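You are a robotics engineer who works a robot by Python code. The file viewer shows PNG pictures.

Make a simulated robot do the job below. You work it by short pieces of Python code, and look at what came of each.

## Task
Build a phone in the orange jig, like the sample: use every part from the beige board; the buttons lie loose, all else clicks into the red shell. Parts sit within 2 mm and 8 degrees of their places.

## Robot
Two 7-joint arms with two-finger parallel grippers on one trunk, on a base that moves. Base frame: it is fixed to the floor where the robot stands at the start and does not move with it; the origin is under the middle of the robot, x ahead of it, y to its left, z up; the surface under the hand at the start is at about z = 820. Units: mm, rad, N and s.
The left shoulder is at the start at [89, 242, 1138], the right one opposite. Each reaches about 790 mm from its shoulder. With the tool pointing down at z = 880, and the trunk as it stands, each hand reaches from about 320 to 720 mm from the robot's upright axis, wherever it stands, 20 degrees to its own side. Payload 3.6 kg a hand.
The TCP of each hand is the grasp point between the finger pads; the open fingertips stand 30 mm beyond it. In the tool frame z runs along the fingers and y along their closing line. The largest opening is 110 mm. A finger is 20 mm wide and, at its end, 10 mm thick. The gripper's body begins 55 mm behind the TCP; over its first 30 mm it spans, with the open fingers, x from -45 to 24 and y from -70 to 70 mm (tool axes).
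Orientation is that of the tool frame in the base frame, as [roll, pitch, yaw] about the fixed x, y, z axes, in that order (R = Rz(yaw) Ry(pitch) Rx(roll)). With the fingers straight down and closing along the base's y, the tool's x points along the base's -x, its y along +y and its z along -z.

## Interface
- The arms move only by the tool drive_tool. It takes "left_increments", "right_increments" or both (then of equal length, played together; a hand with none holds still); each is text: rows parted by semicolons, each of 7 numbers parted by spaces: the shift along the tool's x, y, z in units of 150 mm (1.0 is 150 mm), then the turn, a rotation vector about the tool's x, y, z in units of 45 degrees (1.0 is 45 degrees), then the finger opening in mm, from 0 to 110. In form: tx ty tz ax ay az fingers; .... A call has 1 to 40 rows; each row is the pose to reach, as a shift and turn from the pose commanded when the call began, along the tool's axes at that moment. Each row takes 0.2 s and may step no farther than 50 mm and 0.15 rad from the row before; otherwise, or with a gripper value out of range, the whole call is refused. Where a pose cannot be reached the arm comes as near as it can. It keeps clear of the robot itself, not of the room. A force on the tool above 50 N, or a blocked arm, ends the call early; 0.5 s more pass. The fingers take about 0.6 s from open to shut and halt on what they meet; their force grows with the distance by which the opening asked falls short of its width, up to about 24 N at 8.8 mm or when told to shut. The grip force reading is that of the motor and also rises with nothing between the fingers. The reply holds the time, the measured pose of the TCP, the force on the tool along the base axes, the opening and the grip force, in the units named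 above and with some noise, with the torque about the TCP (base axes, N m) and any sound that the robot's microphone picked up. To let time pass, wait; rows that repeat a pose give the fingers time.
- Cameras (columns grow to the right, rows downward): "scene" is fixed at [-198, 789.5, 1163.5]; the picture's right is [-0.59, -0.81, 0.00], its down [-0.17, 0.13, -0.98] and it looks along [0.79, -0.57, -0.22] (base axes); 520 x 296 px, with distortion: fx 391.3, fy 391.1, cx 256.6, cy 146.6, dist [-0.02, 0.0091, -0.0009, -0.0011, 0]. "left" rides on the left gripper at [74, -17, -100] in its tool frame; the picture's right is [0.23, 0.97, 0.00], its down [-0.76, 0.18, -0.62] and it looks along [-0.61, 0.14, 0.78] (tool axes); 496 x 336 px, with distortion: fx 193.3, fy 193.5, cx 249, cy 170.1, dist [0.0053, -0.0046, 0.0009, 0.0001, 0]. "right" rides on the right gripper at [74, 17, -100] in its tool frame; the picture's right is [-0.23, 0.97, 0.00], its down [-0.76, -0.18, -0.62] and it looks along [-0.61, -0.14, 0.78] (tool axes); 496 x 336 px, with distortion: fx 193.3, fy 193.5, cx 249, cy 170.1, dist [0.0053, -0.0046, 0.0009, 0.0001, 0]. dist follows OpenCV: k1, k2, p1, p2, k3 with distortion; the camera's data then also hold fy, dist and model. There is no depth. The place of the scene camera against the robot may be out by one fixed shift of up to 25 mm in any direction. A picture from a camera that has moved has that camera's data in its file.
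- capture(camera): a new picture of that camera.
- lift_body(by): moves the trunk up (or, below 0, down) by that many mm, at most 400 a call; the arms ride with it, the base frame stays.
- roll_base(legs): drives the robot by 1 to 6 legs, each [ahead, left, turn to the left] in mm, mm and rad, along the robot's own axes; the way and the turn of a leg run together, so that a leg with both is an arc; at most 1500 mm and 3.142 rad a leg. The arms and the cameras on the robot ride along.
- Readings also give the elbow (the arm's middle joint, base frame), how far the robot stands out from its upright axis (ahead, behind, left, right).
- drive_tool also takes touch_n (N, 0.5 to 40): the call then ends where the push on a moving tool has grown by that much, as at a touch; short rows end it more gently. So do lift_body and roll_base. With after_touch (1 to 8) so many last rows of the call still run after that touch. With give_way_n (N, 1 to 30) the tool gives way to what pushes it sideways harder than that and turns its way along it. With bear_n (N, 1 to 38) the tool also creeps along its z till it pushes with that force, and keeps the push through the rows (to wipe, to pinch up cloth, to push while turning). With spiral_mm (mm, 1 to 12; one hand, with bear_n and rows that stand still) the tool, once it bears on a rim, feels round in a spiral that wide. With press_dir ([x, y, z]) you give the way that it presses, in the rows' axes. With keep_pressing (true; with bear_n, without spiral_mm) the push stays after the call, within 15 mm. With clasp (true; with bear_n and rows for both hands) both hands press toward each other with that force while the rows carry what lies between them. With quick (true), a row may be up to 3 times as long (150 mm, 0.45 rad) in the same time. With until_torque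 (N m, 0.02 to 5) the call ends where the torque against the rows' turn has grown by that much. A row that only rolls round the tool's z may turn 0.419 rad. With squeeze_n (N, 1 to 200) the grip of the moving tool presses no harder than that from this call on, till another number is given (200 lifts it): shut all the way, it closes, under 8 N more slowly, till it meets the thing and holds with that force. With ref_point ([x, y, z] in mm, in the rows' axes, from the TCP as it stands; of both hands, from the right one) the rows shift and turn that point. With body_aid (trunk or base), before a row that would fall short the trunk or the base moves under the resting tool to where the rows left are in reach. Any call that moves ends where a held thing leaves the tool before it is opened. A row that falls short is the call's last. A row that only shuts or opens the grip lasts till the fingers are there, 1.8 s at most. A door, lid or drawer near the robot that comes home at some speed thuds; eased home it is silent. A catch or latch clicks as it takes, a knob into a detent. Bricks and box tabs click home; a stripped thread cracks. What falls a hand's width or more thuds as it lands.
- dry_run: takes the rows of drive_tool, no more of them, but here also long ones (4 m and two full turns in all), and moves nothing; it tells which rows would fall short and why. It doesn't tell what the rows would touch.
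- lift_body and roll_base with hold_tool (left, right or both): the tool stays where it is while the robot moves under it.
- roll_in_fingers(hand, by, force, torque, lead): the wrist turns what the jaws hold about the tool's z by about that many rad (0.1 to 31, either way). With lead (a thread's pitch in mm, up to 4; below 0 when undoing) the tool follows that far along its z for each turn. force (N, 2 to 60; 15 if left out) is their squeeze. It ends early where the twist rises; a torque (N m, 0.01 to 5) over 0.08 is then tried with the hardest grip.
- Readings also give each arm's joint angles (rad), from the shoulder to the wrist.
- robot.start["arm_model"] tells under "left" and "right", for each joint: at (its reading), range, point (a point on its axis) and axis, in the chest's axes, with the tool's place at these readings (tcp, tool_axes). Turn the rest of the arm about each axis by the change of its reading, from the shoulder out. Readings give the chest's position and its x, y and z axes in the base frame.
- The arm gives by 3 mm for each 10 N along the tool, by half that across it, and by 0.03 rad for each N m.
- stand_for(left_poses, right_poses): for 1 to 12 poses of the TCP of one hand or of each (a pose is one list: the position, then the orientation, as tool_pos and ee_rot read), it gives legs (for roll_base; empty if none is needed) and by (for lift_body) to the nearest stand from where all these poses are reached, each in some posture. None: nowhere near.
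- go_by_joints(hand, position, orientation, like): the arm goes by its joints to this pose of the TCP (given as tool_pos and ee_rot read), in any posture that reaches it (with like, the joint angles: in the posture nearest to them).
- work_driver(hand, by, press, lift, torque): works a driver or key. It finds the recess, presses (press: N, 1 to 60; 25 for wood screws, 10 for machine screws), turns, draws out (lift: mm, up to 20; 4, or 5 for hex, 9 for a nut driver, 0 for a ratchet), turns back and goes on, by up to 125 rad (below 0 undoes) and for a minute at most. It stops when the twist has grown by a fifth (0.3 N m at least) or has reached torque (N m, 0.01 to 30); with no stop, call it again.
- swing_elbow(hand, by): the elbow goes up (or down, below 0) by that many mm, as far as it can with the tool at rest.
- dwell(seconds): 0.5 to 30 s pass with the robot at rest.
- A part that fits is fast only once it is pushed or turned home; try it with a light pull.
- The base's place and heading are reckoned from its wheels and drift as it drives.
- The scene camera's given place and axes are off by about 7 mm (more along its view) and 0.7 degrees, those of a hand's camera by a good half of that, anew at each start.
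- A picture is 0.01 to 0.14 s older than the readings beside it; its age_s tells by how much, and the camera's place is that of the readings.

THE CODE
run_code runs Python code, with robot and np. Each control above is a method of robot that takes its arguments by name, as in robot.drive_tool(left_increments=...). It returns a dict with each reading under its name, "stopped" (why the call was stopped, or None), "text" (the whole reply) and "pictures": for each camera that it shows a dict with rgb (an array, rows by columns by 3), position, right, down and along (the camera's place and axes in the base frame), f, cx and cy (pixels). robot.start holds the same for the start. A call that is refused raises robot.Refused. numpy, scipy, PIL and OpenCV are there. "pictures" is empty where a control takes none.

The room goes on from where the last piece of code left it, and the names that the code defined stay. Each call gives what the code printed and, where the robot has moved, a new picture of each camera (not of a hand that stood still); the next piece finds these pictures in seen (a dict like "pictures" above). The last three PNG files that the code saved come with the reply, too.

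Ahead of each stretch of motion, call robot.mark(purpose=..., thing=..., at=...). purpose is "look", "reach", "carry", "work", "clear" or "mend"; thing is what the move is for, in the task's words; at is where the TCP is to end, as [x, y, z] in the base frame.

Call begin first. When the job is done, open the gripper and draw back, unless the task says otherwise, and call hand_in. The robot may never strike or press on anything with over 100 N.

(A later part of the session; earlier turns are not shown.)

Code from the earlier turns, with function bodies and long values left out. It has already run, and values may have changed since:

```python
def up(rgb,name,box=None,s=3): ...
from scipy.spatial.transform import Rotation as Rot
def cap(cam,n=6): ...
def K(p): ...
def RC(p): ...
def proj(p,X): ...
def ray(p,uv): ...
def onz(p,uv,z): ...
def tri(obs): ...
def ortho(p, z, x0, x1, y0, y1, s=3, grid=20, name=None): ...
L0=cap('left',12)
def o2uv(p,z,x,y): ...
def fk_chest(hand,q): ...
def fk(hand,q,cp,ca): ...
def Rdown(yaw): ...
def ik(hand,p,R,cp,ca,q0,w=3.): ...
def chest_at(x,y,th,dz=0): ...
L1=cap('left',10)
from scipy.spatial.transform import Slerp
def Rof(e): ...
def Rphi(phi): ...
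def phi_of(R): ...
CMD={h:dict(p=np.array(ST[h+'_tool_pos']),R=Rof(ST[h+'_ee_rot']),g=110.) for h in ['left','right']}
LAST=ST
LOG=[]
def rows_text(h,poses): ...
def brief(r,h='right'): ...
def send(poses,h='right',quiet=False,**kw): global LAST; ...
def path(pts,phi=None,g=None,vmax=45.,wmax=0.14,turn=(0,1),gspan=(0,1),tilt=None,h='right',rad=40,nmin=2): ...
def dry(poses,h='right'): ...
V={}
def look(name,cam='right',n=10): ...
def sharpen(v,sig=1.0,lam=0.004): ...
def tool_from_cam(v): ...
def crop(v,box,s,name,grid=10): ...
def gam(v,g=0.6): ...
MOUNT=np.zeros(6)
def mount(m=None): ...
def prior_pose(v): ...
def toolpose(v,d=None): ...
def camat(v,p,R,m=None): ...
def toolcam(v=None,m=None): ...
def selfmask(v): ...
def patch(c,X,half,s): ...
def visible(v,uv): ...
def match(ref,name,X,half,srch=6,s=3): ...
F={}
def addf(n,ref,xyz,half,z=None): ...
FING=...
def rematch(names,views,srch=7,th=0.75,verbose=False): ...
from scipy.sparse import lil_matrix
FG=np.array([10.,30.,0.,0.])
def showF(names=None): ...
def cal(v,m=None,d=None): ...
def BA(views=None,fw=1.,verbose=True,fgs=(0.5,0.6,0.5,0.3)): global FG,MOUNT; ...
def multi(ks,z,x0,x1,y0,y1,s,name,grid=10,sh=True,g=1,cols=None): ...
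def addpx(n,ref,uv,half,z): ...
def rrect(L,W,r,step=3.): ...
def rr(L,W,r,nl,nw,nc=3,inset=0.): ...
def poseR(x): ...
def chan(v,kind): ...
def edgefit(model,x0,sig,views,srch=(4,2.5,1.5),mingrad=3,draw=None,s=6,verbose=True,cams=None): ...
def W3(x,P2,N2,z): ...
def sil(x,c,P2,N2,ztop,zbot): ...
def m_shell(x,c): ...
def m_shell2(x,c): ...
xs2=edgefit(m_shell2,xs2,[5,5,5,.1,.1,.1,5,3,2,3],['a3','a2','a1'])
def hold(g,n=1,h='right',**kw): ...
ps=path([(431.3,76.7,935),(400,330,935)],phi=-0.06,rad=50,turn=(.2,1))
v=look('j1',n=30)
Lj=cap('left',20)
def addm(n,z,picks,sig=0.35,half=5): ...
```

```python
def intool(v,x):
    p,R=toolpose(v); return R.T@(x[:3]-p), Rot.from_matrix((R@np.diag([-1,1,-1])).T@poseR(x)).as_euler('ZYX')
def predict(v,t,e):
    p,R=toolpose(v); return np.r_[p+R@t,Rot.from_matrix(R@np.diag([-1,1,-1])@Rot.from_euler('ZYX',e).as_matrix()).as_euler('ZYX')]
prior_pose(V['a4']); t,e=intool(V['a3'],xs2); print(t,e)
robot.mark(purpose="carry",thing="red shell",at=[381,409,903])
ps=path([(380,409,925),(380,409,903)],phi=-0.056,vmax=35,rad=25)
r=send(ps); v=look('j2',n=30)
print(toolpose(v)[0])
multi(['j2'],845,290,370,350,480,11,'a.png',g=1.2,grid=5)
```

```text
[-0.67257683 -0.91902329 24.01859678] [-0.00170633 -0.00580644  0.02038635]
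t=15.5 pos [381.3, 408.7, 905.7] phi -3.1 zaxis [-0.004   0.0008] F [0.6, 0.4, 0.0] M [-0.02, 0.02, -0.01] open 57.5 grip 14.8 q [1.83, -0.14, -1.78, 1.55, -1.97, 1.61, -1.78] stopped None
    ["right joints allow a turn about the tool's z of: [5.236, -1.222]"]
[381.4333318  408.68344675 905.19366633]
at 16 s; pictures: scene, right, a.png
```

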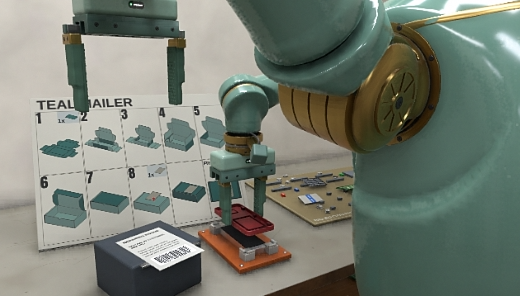

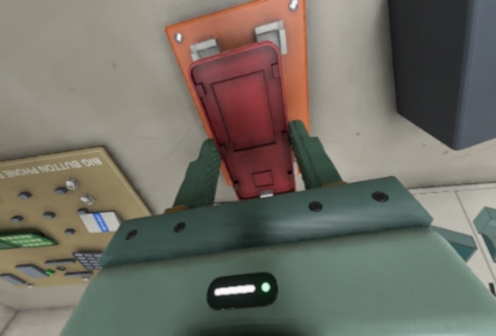

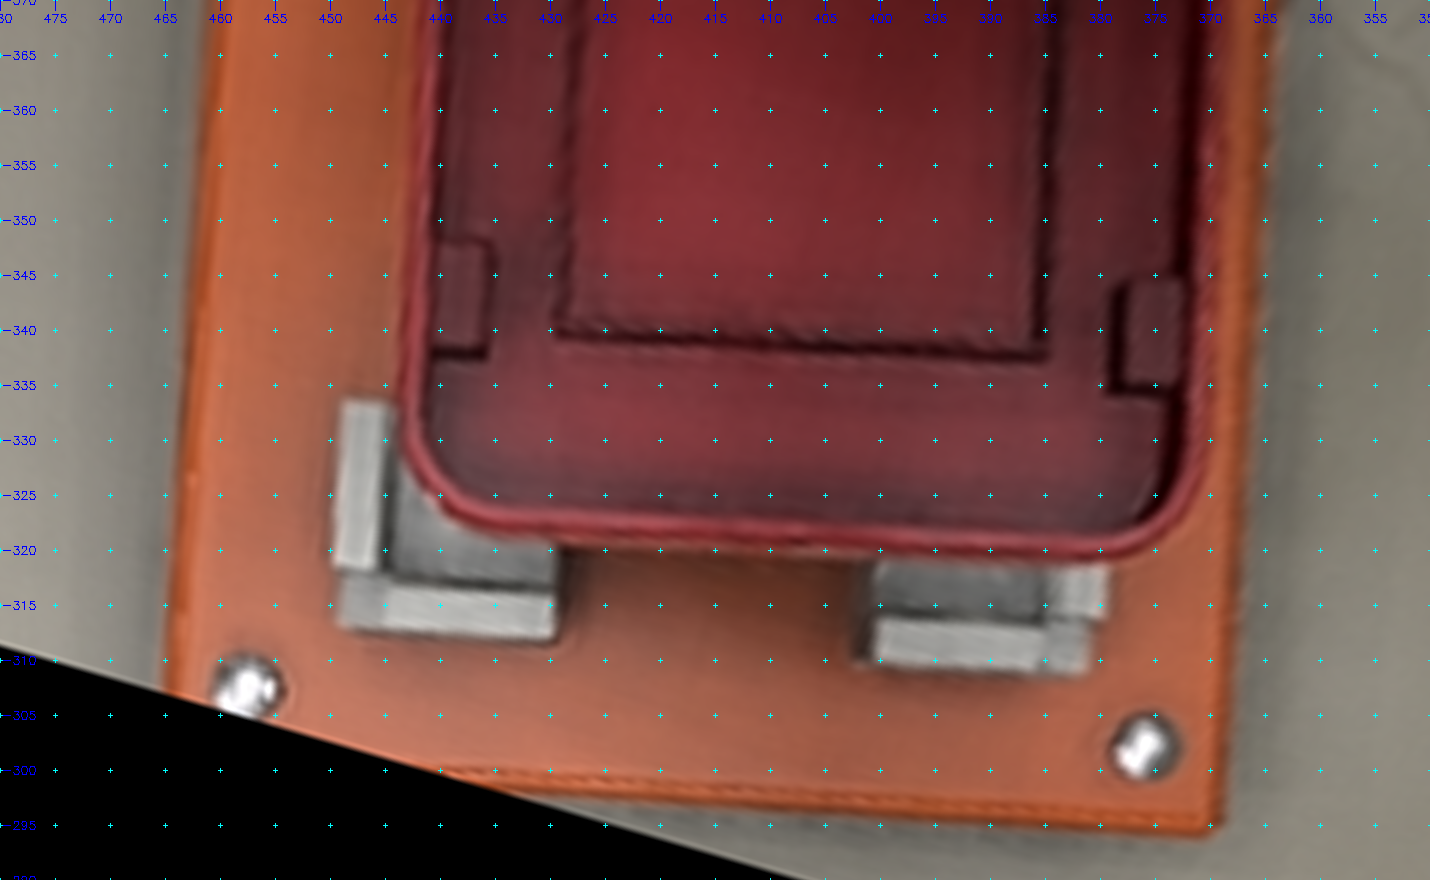

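```python
rematch([n for n in F if F[n]['X'][1]<300],['j2'],srch=3,th=0.87,verbose=True)
for n,(x,y) in dict(sc1=(307.2,457.5),sc2=(302.1,376)).items(): F[n]['obs']['j2']=proj(cal('j2'),[x,y,845]); F[n]['sig']=0.4
BA(); showF(['wf','padFL','padFR','wn','blkNL','blkNR','sc1','sc2','sc3'])
def seg(a,b,n,N):
    t=(np.arange(n)+.5)[:,None]/n; return np.array(a)*(1-t)+np.array(b)*t, np.tile(np.array(N,float),(n,1))
def cat(*S): return np.vstack([a for a,b in S]),np.vstack([b for a,b in S])
def m_jig(x,c):
    pw,pl,Wp,Lp,hp,gy,Lh=x[6:13]; out=[]
    if c is CJ['j1']:
        out.append((*W3(x,*cat(seg((-40,pw),(42,pw),20,(0,1)),seg((-40,-pw),(42,-pw),20,(0,-1))),0),'r',1))
        out.append((*W3(x,*seg((pl,-11),(pl,11),6,(1,0)),0),'lum',1))
        out.append((*W3(x,*seg((-35,Wp),(80,Wp),20,(0,1)),-hp),'red',-1))
        out.append((*W3(x,*seg((Lp,-10),(Lp,10),6,(1,0)),-hp),'red',-1))
    elif c is CJ['j2']:
        out.append((*W3(x,*cat(seg((-78,Wp),(0,Wp),14,(0,1)),seg((-78,-Wp),(-10,-Wp),14,(0,-1)),seg((-Lp,-45),(-Lp,20),14,(-1,0))),-hp),'red',-1))
    else:
        out.append((*W3(x,*cat(seg((-42,-pw),(42,-pw),16,(0,-1)),seg((-42,pw),(42,pw),16,(0,1))),0),'r',1))
        out.append((*W3(x,*cat(seg((pl,-11),(pl,11),4,(1,0)),seg((-pl,-11),(-pl,11),4,(-1,0))),0),'lum',1))
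        P2,N2=rr(2*Lp,2*Wp,4,16,10,0); out.append((*sil(x,c,P2,N2,-hp,-hp-7),'red',-1))
    return out
CJ={k:cal(k) for k in ['j1','j2','L0','L1']}
xj=edgefit(m_jig,[381,410,845,-0.062,0,0,20.3,49,51,86,16,14.4,65.4],[3,3,5,.03,1e-4,1e-4,1,2,3,3,3,1,1],['j1','j2','L0','L1'],cams=CJ,draw='a.png')
for k in ['a4','j1','j2']:
    x=np.r_[predict(V[k],t*[1,0,1],e*0),129.6,58.3,10,8.5]
    xx=edgefit(m_shell2,x,[1,1,1,.02,.01,.01,.3,.3,.1,.3],[k],srch=(2,1.5),verbose=False); print(k,intool(V[k],xx),xx[6:8],xx[:4])
```

```text
dot1 j2 0.9 [0.6 0.4] | dot4 j2 0.87 [ 0.3 -0.1] | dot5 j2 0.93 [0.3 1. ] | k5 j2 0.9 [-0.1  0.6] | t1 j2 0.95 [0.2 0.4] | t2 j2 0.93 [0.2 0.5] | mount [ 4.79 -2.54 -7.64] [-0.0027 -0.0061  0.0026] sd [0.6363 0.286  1.1102 0.0011 0.0016 0.001 ] FG [ 9.39 30.06  0.69  0.11] rms 0.49
finger res [-0.1 -0.  -0.2  0.4 -0.6 -0.3  0.3  0.1 -0.   0.5  0.4 -0.4]
r1 26 [-0.11  0.05  0.29] [ 0.0002  0.0001 -0.0004] rms px 0.13
a1 28 [0.27 0.21 0.31] [ 0.0001 -0.0003  0.0003] rms px 0.14
a2 26 [ 0.08 -0.16 -0.45] [-0.0001 -0.0001  0.0001] rms px 0.12
r0 25 [-0.61 -0.14 -0.94] [-0.      0.0003  0.0031] rms px 0.12
L0 35 [-0.19 -3.27 -2.77] [0.0029 0.0024 0.0049] rms px 0.14
L1 6 [ 1.87 -1.01 -3.91] [ 0.0009  0.001  -0.0024] rms px 0.04
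a3 18 [-0.43 -0.08 -0.04] [0.0001 0.0001 0.0002] rms px 0.17
j1 16 [0.24 0.05 0.2 ] [-0.0004 -0.0003  0.0001] rms px 0.06
j2 8 [-0.06 -0.05  0.05] [-0.0001  0.0001 -0.0002] rms px 0.08
wf [437.3 407.7 840. ] [1.2 0.6 2.2] ['j1', 'L0', 'L1']
padFL [430.9 424.2 845.3] [1.1 0.7 2.1] ['j1', 'L0', 'L1']
padFR [431.8 390.4 840.1] [3.8 1.5 7.4] ['j1', 'L0']
wn [327.2 414.4 841.1] [0.7 0.6 2. ] ['L0', 'L1']
blkNL [324.9 436.7 847.2] [0.7 0.6 2.1] ['L0', 'L1']
blkNR [323. 391. 845.] [0. 0. 0.] ['L0']
sc1 [307.5 460.1 830.1] [0.7 0.6 2.4] ['L0', 'L1', 'j2']
sc2 [301.8 371.9 831.5] [0.6 0.6 2.2] ['L0', 'L1', 'j2']
sc3 [458.3 448.8 832.9] [2.7 2.  4.4] ['L0', 'j1']
x [381.188, 410.103, 844.11, -0.072, -0.0, 0.0, 20.565, 49.632, 52.447, 85.076, 13.261, 14.4, 65.4] 
   sd [0.084, 0.033, 0.119, 0.001, 0.0, 0.0, 0.043, 0.114, 0.07, 0.093, 0.187, 1.0, 1.0] n 289 rms 0.78
a4 (array([-1.038354  , -0.2049044 , 24.26801728]), array([ 0.00224306, -0.00003063,  0.0012439 ])) [129.5836354   58.29680853] [433.46715438  78.2328363  841.1707597   -0.13161219]
j1 (array([-1.06583319, -0.36357515, 24.83580994]), array([0.00185703, 0.00283194, 0.00198478])) [129.58243472  58.16791841] [402.20309614 328.28287906 910.79238471  -0.05992094]
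j2 (array([-0.89490849, -0.21031202, 24.25672336]), array([0.00015574, 0.0048732 , 0.00162908])) [129.58999053  58.26418749] [382.15370207 408.39350345 880.98468441  -0.05377835]
at 16 s; pictures: a.png
```

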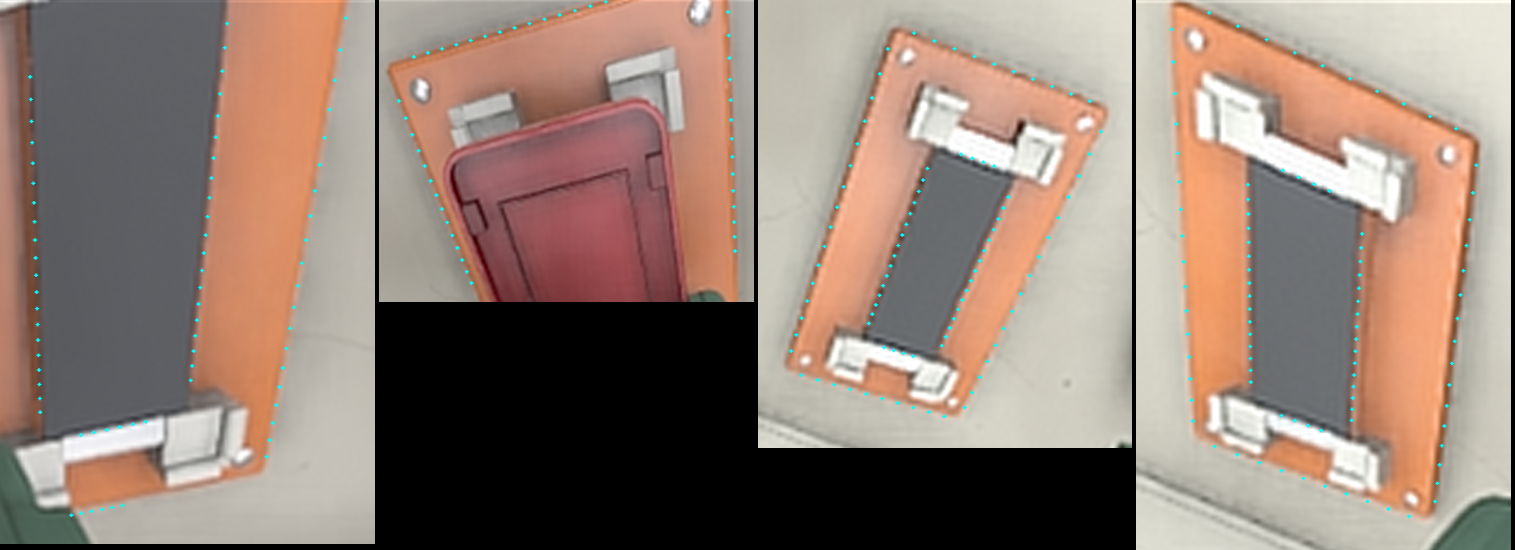

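```python
TSH=np.array([-0.95,-0.22,24.3])
robot.mark(purpose="carry",thing="red shell",at=[380,410.5,879])
r=send(path([(379.0,411.0,886)],phi=-0.073,vmax=12)); v=look('j3',n=20)
rematch([n for n in F if F[n]['X'][1]<300],['j3'],srch=3,th=0.87)
for n in ['sc1','sc2']:
    m=match('j2','j3',F[n]['X'],4,3)
    if m: print(m); F[n]['obs']['j3']=m[0]
BA(verbose=False)
print(toolpose(v)[0],predict(v,TSH,[0.001,0,0]))
multi(['j3'],848,290,370,350,480,11,'a.png',g=1.2,grid=5)
```

```text
t=16.5 pos [379.7, 409.5, 888.8] phi -4.2 zaxis [ 0.0027 -0.0048] F [-0.6, 1.0, 0.1] M [0.03, -0.02, 0.01] open 57.5 grip 14.1 q [1.8, -0.15, -1.81, 1.54, -1.99, 1.59, -1.75] stopped None
    ["right joints allow a turn about the tool's z of: [5.236, -1.222]"]
(array([170.65180486,  43.76021505]), 0.9849950075149536, array([-0.01653608, -0.37558174,  0.        ]))
mount [ 4.83 -2.56 -7.7 ] [-0.0026 -0.0062  0.0022] sd [0.6356 0.2788 1.1092 0.0011 0.0016 0.0009] FG [ 9.39 30.05  0.7   0.11] rms 0.49
[379.71560926 409.16700684 888.1295403 ] [380.70508971 408.75835392 863.83355645  -0.07112611  -0.00272625  -0.00478824]
at 17 s; pictures: scene, right, a.png
```

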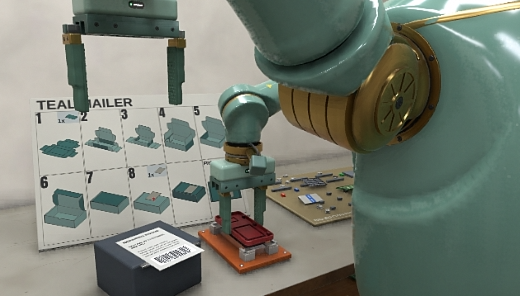

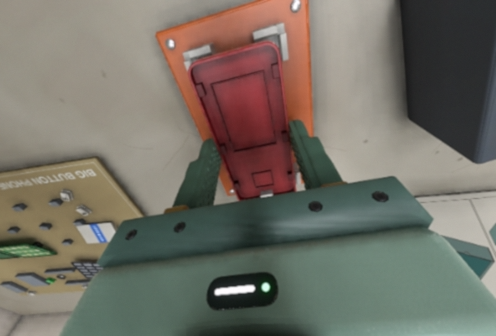

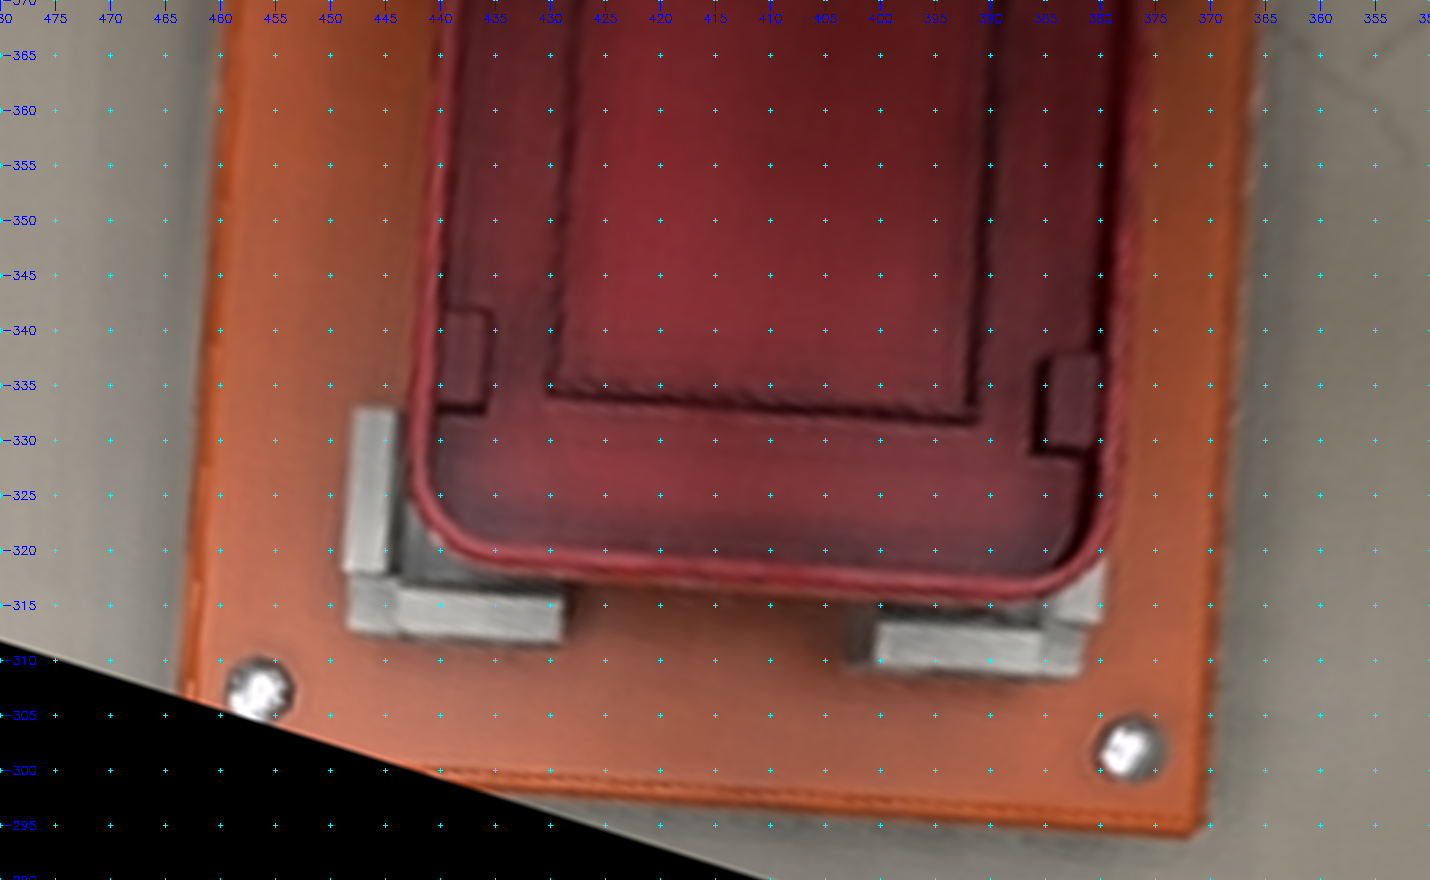

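```python
def line(p,n,g=None,h='right',R=None):
    c=CMD[h]; R=c['R'] if R is None else R; sl=Slerp([0,1],Rot.from_matrix([c['R'],R])); g=c['g'] if g is None else g
    return [(c['p']+(np.array(p)-c['p'])*(i+1)/n,sl((i+1)/n).as_matrix(),g) for i in range(n)]
def steps(pts,g=None,h='right',R=None):
    c=CMD[h]; return [(np.array(p,float),c['R'] if R is None else R,c['g'] if g is None else g) for p in pts]
ps=steps([(379.2,412.3,z) for z in [884,881.5,879.5,877.5,876,874.5,873,871.5,870]])
r=send(ps,touch_n=6); v=look('j4',n=20)
print(toolpose(v)[0],predict(v,TSH,[0.001,0,0]))
multi(['j4'],850,290,470,360,470,5.5,'a.png',g=1,grid=5)
up(np.clip(cap('left',12)['rgb'],0,255),'b.png',(60,0,190,130),8)
```

```text
t=18.6 pos [379.9, 412.2, 877.6] phi -4.2 zaxis [ 0.0037 -0.0049] F [0.4, -2.8, 1.1] M [-0.03, -0.01, -0.03] open 57.5 grip 14.7 q [1.78, -0.16, -1.83, 1.52, -2.0, 1.57, -1.75] stopped stopped in row 8 (right hand): the force on the tool changed by as much as was asked; the commanded pose now lies on the row's line, as far along as the tool got
    ["right joints allow a turn about the tool's z of: [5.061, -1.222]", "stopped in row 8 (right hand): the force on the tool changed by as much as was asked; the commanded pose now lies on the row's line, as far along as the tool got"]
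[380.35099518 412.42878393 877.43783488] [381.36702354 412.00797275 853.1431543   -0.07169283  -0.00385988  -0.00518536]
at 19 s; pictures: scene, right, a.png, b.png
```

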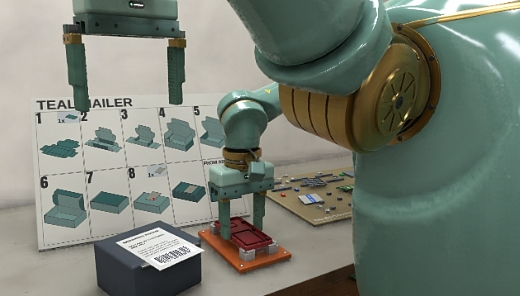

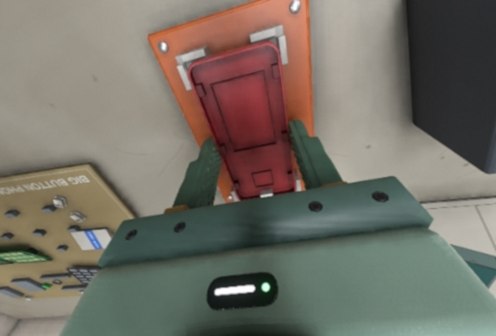

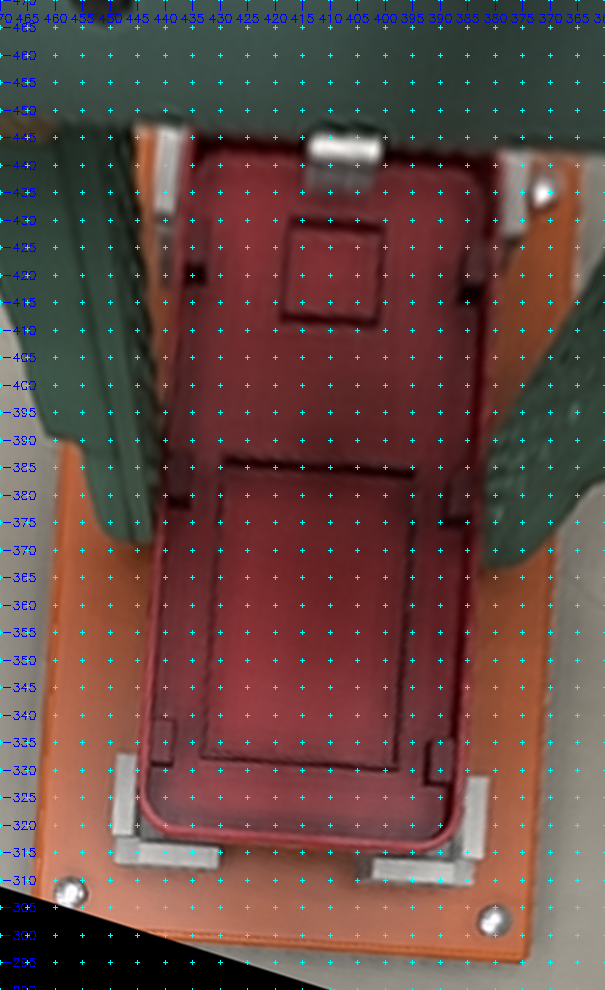

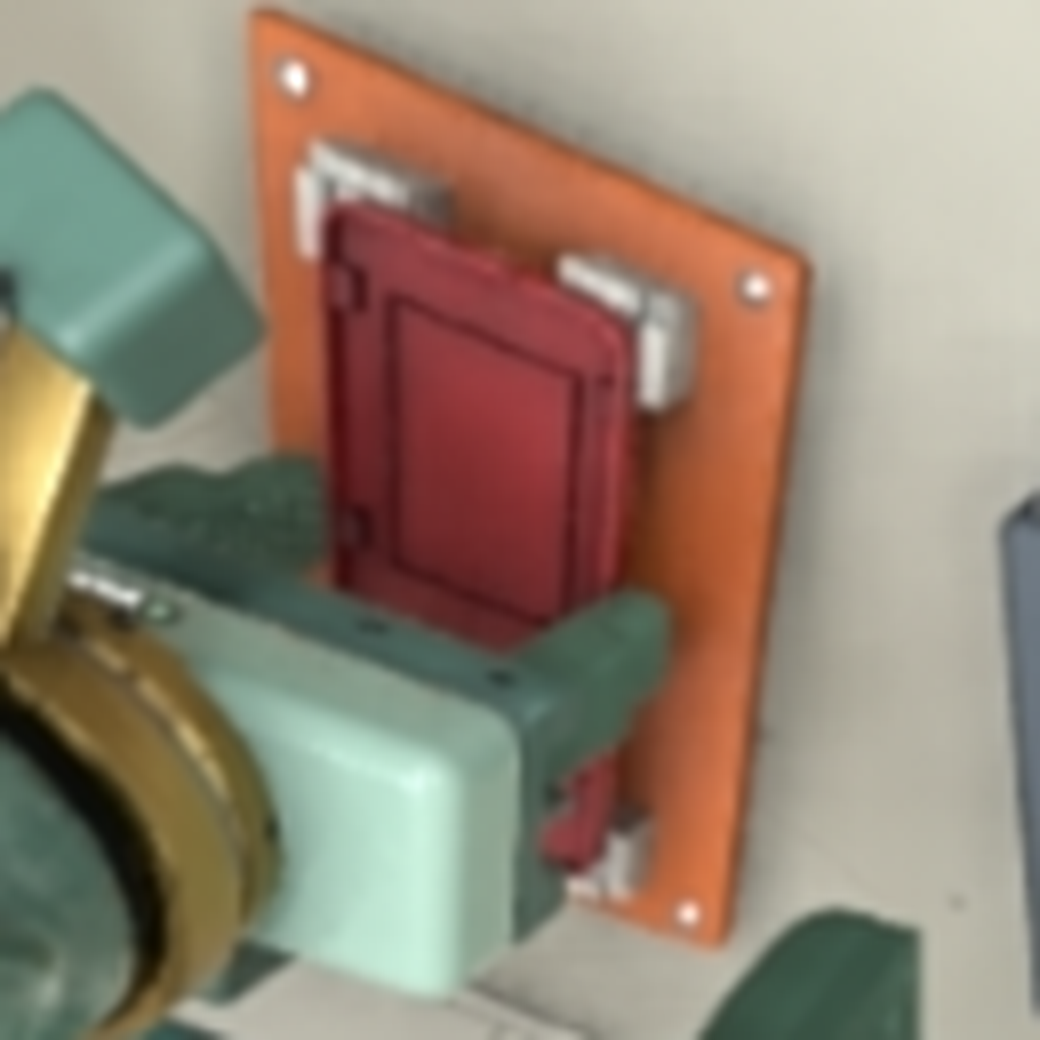

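```python
import re
def send(poses,h='right',quiet=False,**kw):
    global LAST
    c=CMD[h]; p_prev=c['p'].copy()
    r=robot.drive_tool(**{h+'_increments':rows_text(h,poses)},**kw); LAST=r
    if r['stopped']:
        m=re.search(r'row (\d+)',r['stopped']); i=min(int(m.group(1))-1 if m else len(poses)-1,len(poses)-1)
        a=np.array(poses[i-1][0] if i>0 else p_prev); b=np.array(poses[i][0]); pm=np.array(r[h+'_tool_pos'])
        d=b-a; c['p']=a+d*((pm-a)@d)/(d@d) if (d@d>1e-6 and "row's line" in r['stopped']) else pm
        c['R']=poses[i][1]; c['g']=poses[i][2]
    else:
        c['p']=np.array(poses[-1][0],float); c['R']=poses[-1][1]; c['g']=poses[-1][2]
        if 'bear_n' in kw or 'give_way_n' in kw: c['p']=np.array(r[h+'_tool_pos'])
    if 'phi' in c:
        f=phi_of(c['R']); ref=c.get('phi_t',c['phi']); c['phi']=f+2*np.pi*np.round((ref-f)/(2*np.pi))
    LOG.append(({k:v for k,v in r.items() if k!='pictures'},c['p'].copy(),c['R'].copy()))
    if not quiet: brief(r,h)
    return r
def brief(r,h='right'):
    R=Rof(r[h+'_ee_rot'])
    print('t=%.1f'%r['time_s'],'pos',r[h+'_tool_pos'],'cmd',CMD[h]['p'].round(1),'phi %.1f'%np.degrees(phi_of(R)),'zaxis',R[:2,2].round(4),'F',r[h+'_force'],'M',r[h+'_moment'],'open',r[h+'_opening'],'grip',r[h+'_grasp_force'],'q',np.round(r[h+'_joint angles'],2).tolist())
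    extra=[l for l in r['text'].split('\n') if (not any(l.startswith(k) for k in ['time_s','left_','right_','trunk travel','robot x','stands out','chest ','right joints allow','left joints allow'])) or ('mean' in l and l.startswith(h))]
    if extra: print('   ',extra)
CMD['right']['p']=np.array([379.2,412.3,877.5])
rematch([n for n in F if F[n]['X'][1]<300],['j4'],srch=3,th=0.87)
for n in ['sc1','sc2']:
    m=match('j3','j4',F[n]['X'],4,3)
    if m: print(m); F[n]['obs']['j4']=m[0]
BA(verbose=False); print({k:V[k]['d'][:3].round(2) for k in['j1','j2','j3','j4']})
multi(['a3','a2','j1','j2','r1','L0'],833,435,505,105,190,6,'a.png',cols=3)
def m_bat(x,c):
    P2,N2=rr(x[6],x[7],1.5,12,8,0)
    return [(*W3(x,P2,N2,0),'b',-1)]
xb=edgefit(m_bat,[471,150,834,np.pi/2-0.11,0,0,52,34],[4,4,5,.1,.2,.2,2,2],['a3','a2','j1','r1','j2','r0'],draw='b.png',mingrad=15)
```

```text
(array([163.2192972,  46.5359684]), 0.9844685792922974, array([0.67141771, 1.43953657, 0.        ]))
mount [ 4.83 -2.46 -7.59] [-0.0023 -0.0065  0.0029] sd [0.6354 0.2745 1.1081 0.001  0.0016 0.0009] FG [ 9.39 30.06  0.68  0.11] rms 0.52
{'j1': array([0.26, 0.17, 0.08]), 'j2': array([ 0.04,  0.07, -0.11]), 'j3': array([ 0.28,  0.38, -0.11]), 'j4': array([-0.39, -0.6 ,  0.45])}
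x [472.694, 148.643, 835.408, 1.402, 0.003, -0.24, 53.475, 34.413] 
   sd [0.063, 0.069, 0.086, 0.003, 0.004, 0.007, 0.135, 0.106] n 174 rms 0.44
at 19 s; pictures: a.png
```

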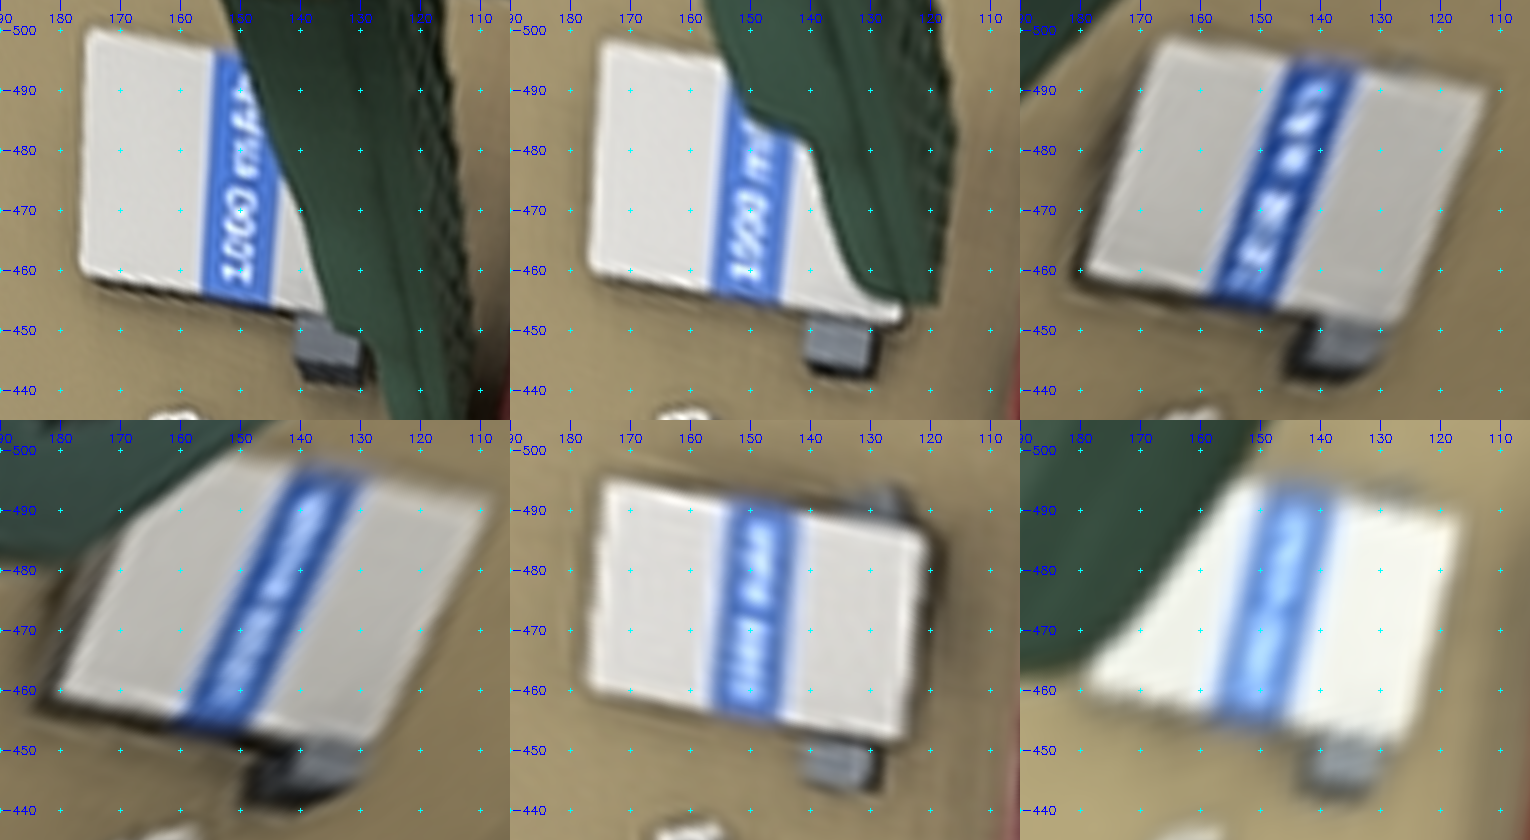

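```python
def split(R,ref):
    z=R[:,2]; ax=np.cross([0,0,-1],z); n=np.linalg.norm(ax); T=ax/n*np.arcsin(n) if n>1e-9 else np.zeros(3)
    f=phi_of(Rot.from_rotvec(-T).as_matrix()@R); return f+2*np.pi*np.round((ref-f)/(2*np.pi)),T
def pathR(pts,R,ref=None,**kw):
    f,T=split(R,CMD['right']['phi'] if ref is None else ref); return path(pts,phi=f,tilt=T,**kw)
def grasp_pose(x,psi,depth,off=(0,0)):
    Rp=poseR(x); return x[:3]+Rp@np.array([off[0],off[1],30-depth]), Rp@Rphi(psi)
def release_then(g,ps,n=1):
    c=CMD['right']; return [(c['p'],c['R'],g)]*n+ps
pg,Rg=grasp_pose(xb,-np.pi/2,2.8); pre=pg-Rg[:,2]*32
print(pg,pre)
robot.mark(purpose="clear",thing="red shell",at=[379,412,925])
r=hold(67)
robot.mark(purpose="reach",thing="battery",at=pre.round().tolist())
ps=pathR([(379,412,935),(pre[0]-12,pre[1]+10,935),pre],Rg,g=64,turn=(.2,.9),rad=45)
print(dry(ps)); r=send(ps); v=look('b1',n=25)
up(sharpen(v,0.8,0.01)['rgb'],'a.png',(0,0,496,230),3.1)
up(np.clip(cap('left',12)['rgb'],0,255),'b.png',(60,0,190,130),8)
```

```text
[466.34157485 149.79882529 861.83065127] [458.86809521 151.15804455 892.91601157]
t=19.1 pos [379.2, 413.7, 878.9] cmd [379.2 412.3 877.5] phi -4.2 zaxis [0.0071 0.0011] F [-0.4, 0.5, -0.2] M [0.02, -0.01, 0.0] open 66.3 grip 0.0 q [1.78, -0.16, -1.82, 1.53, -2.01, 1.57, -1.74]
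    ['right_mean force: [0.24, -0.84, 0.14]']
every row is in reach
t=21.6 pos [458.0, 151.2, 891.5] cmd [458.9 151.2 892.9] phi -9.7 zaxis [ 0.2371 -0.041 ] F [0.4, -0.7, 0.1] M [0.0, 0.02, 0.0] open 64.7 grip 0.1 q [1.98, 0.63, -2.04, 2.18, -2.3, 1.49, -1.7]
at 22 s; pictures: scene, right, a.png, b.png
```

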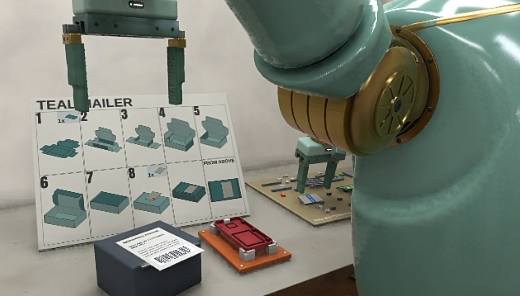

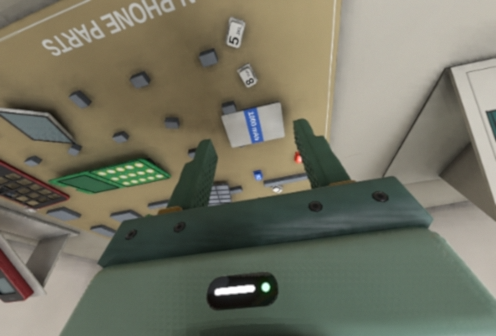

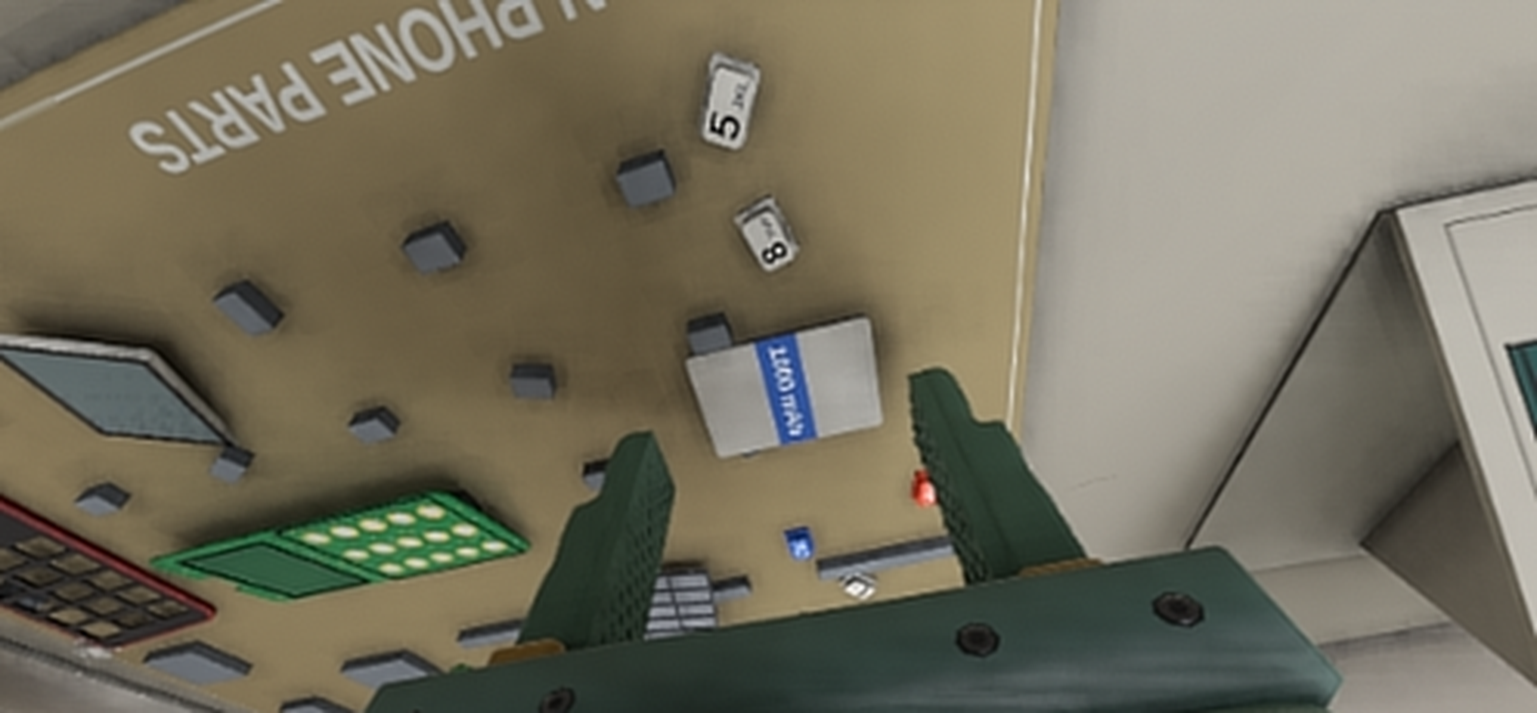

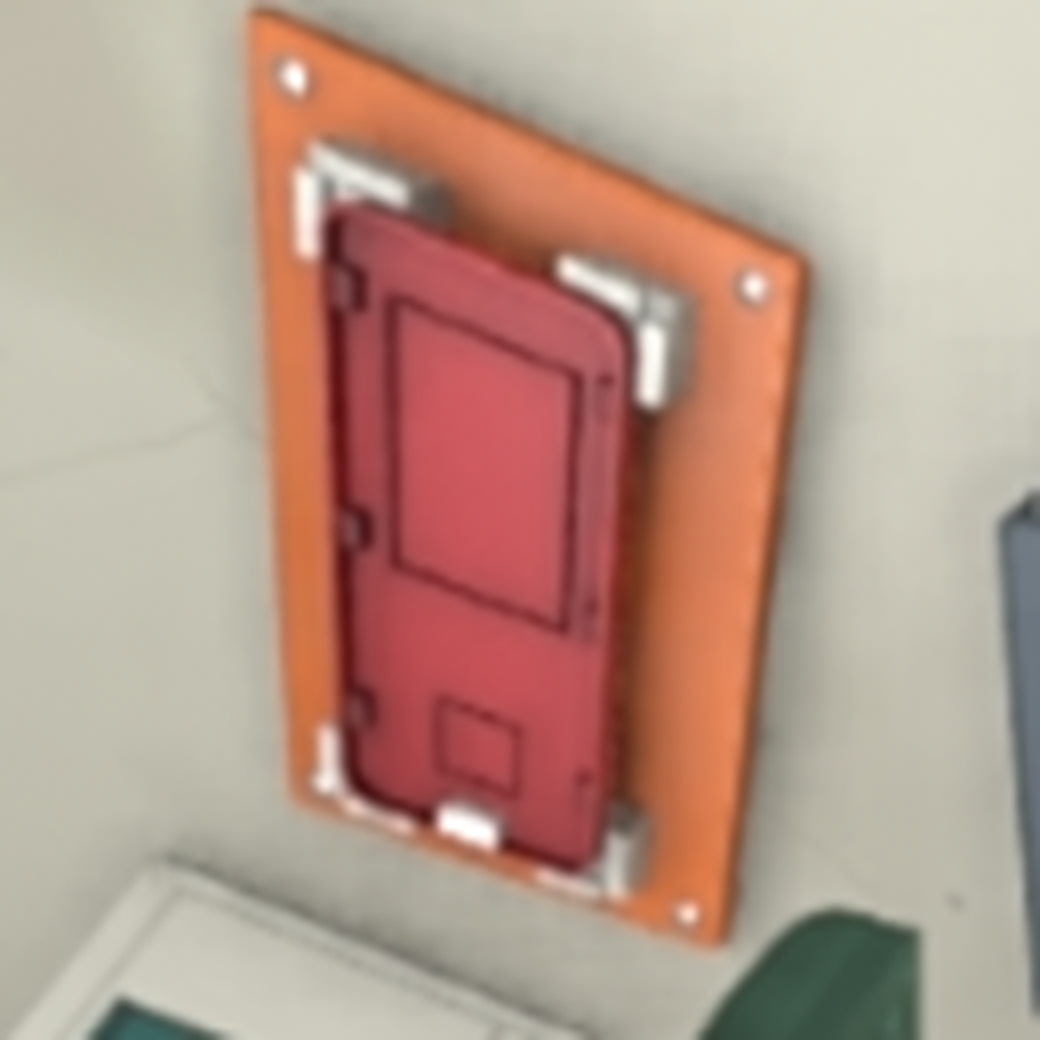

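```python
def BA(views=None,fw=1.,verbose=True,fgs=(0.5,0.6,0.5,0.3)):
    global MOUNT,FG
    views=[k for k in (views or V) if any(k in f['obs'] for f in F.values())]
    names=[n for n,f in F.items() if sum(k in views for k in f['obs'])>=2]
    for k in views: prior_pose(V[k])
    nv=len(views); x0=np.r_[MOUNT,FG,np.concatenate([V[k]['d'] for k in views]),np.concatenate([F[n]['X'] for n in names])]
    idx={k:[i for i,n in enumerate(names) if k in F[n]['obs']] for k in views}
    ob={k:np.array([F[names[i]]['obs'][k] for i in idx[k]]).reshape(-1,2) for k in views}
    sg={k:np.array([F[names[i]].get('sig',0.25) for i in idx[k]]) for k in views}
    def pri(k):
        if k=='r0': return np.r_[5,5,.5,.001,.001,.01]
        if k[0]=='L': return np.r_[6,6,6,.008,.008,.01]
        if k[0]=='S': return np.r_[18,18,18,.012,.012,.012]
        return np.r_[.5,.5,.4,.0015,.0015,.0015]*V[k].get('loose',1)
    def res(x):
        m=x[:6]; fg=x[6:10]; D=x[10:10+6*nv].reshape(-1,6); X=x[10+6*nv:].reshape(-1,3)
        out=[m/np.r_[4,4,5,.006,.006,.006],(fg-[10,30,0,0])/fgs]
        tc=toolcam(m=m)
        out.append(fw*np.concatenate([proj(tc,[fg[0]*sx+fg[3],sy*(g/2+fg[2]),fg[1]])-uv for g,sy,sx,uv in FING])/0.6)
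        for j,k in enumerate(views):
            out.append(D[j]/pri(k))
            if not idx[k]: continue
            e=(proj(cal(k,m,D[j]),X[idx[k]])-ob[k])/sg[k][:,None]
            out.append((np.sign(e)*np.sqrt(2*1.5**2*(np.sqrt(1+(e/1.5)**2)-1))).ravel())
        return np.concatenate(out)
    n0=10+2*len(FING); Sp=lil_matrix((len(res(x0)),len(x0)),dtype=int); Sp[:n0,:10]=1; r_=n0
    for j,k in enumerate(views):
        Sp[r_:r_+6,10+6*j:16+6*j]=1; r_+=6
        for i in idx[k]:
            Sp[r_:r_+2,:6]=1; Sp[r_:r_+2,10+6*j:16+6*j]=1; Sp[r_:r_+2,10+6*nv+3*i:13+6*nv+3*i]=1; r_+=2
    from scipy.optimize._numdiff import approx_derivative,group_columns
    grp=group_columns(Sp); x=x0.copy()
    for it in range(15):
        J=approx_derivative(res,x,method='2-point',abs_step=1e-6,sparsity=(Sp,grp)); e=res(x); H=(J.T@J).toarray()+1e-6*np.eye(len(x))
        dx=-np.linalg.solve(H,J.T@e); x=x+dx*(1 if it<3 else 0.7)
        if np.abs(dx).max()<1e-2: break
    C=np.linalg.inv(H); MOUNT=x[:6]; FG=x[6:10]
    for j,k in enumerate(views): V[k]['d']=x[10+6*j:16+6*j]
    for i,n in enumerate(names): F[n]['X']=x[10+6*nv+3*i:13+6*nv+3*i]; F[n]['sd']=np.sqrt(np.diag(C)[10+6*nv+3*i:13+6*nv+3*i])
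    print('mount',MOUNT[:3].round(2),MOUNT[3:].round(4),'sd',np.sqrt(np.diag(C)[:6]).round(4),'FG',FG.round(2),'rms',np.sqrt(np.mean(res(x)**2)).round(2))
    for k in (views if verbose is True else verbose or []):
        if idx.get(k): print('  ',k,len(idx[k]),V[k]['d'][:3].round(2),V[k]['d'][3:].round(4),'rms px',np.sqrt(np.mean((proj(cal(k),[F[names[i]]['X'] for i in idx[k]])-ob[k])**2)).round(2))
V['j4']['loose']=2
GONE={'usb','sq','bp1','bp2','bp3','bp4'}
def live(box=None): return [n for n in F if n not in GONE and (box is None or (box[0]<F[n]['X'][1]<box[1]))]
rematch(live((-300,300)),['b1'],srch=3,th=0.85); BA()
xb=edgefit(m_bat,xb,[4,4,5,.1,.2,.2,2,2],['b1','a3','a2','j1','r1'],draw='b.png',mingrad=10)
print(intool(V['b1'],xb),toolpose(V['b1'])[0])
crop(gam(sharpen(V['b1'],0.8,0.01),0.7),(180,90,330,190),10,'a.png')
```

```text
mount [ 4.65 -2.63 -7.78] [-0.0029 -0.0059  0.0023] sd [0.6572 0.3236 1.07   0.0014 0.0022 0.0013] FG [ 9.37 29.92  0.67  0.05] rms 0.5
   r1 26 [-0.07  0.06  0.48] [ 0.0004 -0.0001 -0.0008] rms px 0.13
   a1 28 [0.33 0.36 0.43] [ 0.     -0.0006  0.0004] rms px 0.15
   a2 26 [ 0.15 -0.1  -0.5 ] [ 0.     -0.0002  0.0001] rms px 0.13
   r0 25 [-0.49 -0.07 -0.86] [0.     0.0002 0.003 ] rms px 0.12
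   L0 35 [-0.33 -3.   -2.94] [0.0024 0.0016 0.0049] rms px 0.14
   L1 6 [ 1.96 -1.32 -4.24] [ 0.0007  0.0008 -0.0018] rms px 0.04
   a3 18 [-0.38 -0.   -0.06] [ 0.0003 -0.0001  0.0002] rms px 0.17
   j1 16 [0.26 0.2  0.18] [-0.0007 -0.0006 -0.0001] rms px 0.06
   j2 8 [ 0.02 -0.08 -0.01] [-0.0003 -0.     -0.0005] rms px 0.07
   j3 5 [0.21 0.34 0.02] [-0.0006 -0.0005  0.0004] rms px 0.08
   j4 4 [-0.34 -1.02  0.69] [-0.0008  0.0017 -0.0013] rms px 0.09
   b1 12 [-0.44 -0.49 -0.12] [0.0005 0.0007 0.0011] rms px 0.22
x [472.682, 148.63, 835.866, 1.403, 0.002, -0.236, 53.314, 34.36] 
   sd [0.081, 0.064, 0.106, 0.003, 0.004, 0.008, 0.123, 0.131] n 148 rms 0.45
(array([-1.48275724,  0.99052787, 57.25816374]), array([1.57148219, 0.00103339, 0.00610037])) [457.57228177 150.22515838 891.10079714]
at 22 s; pictures: b.png, a.png
```

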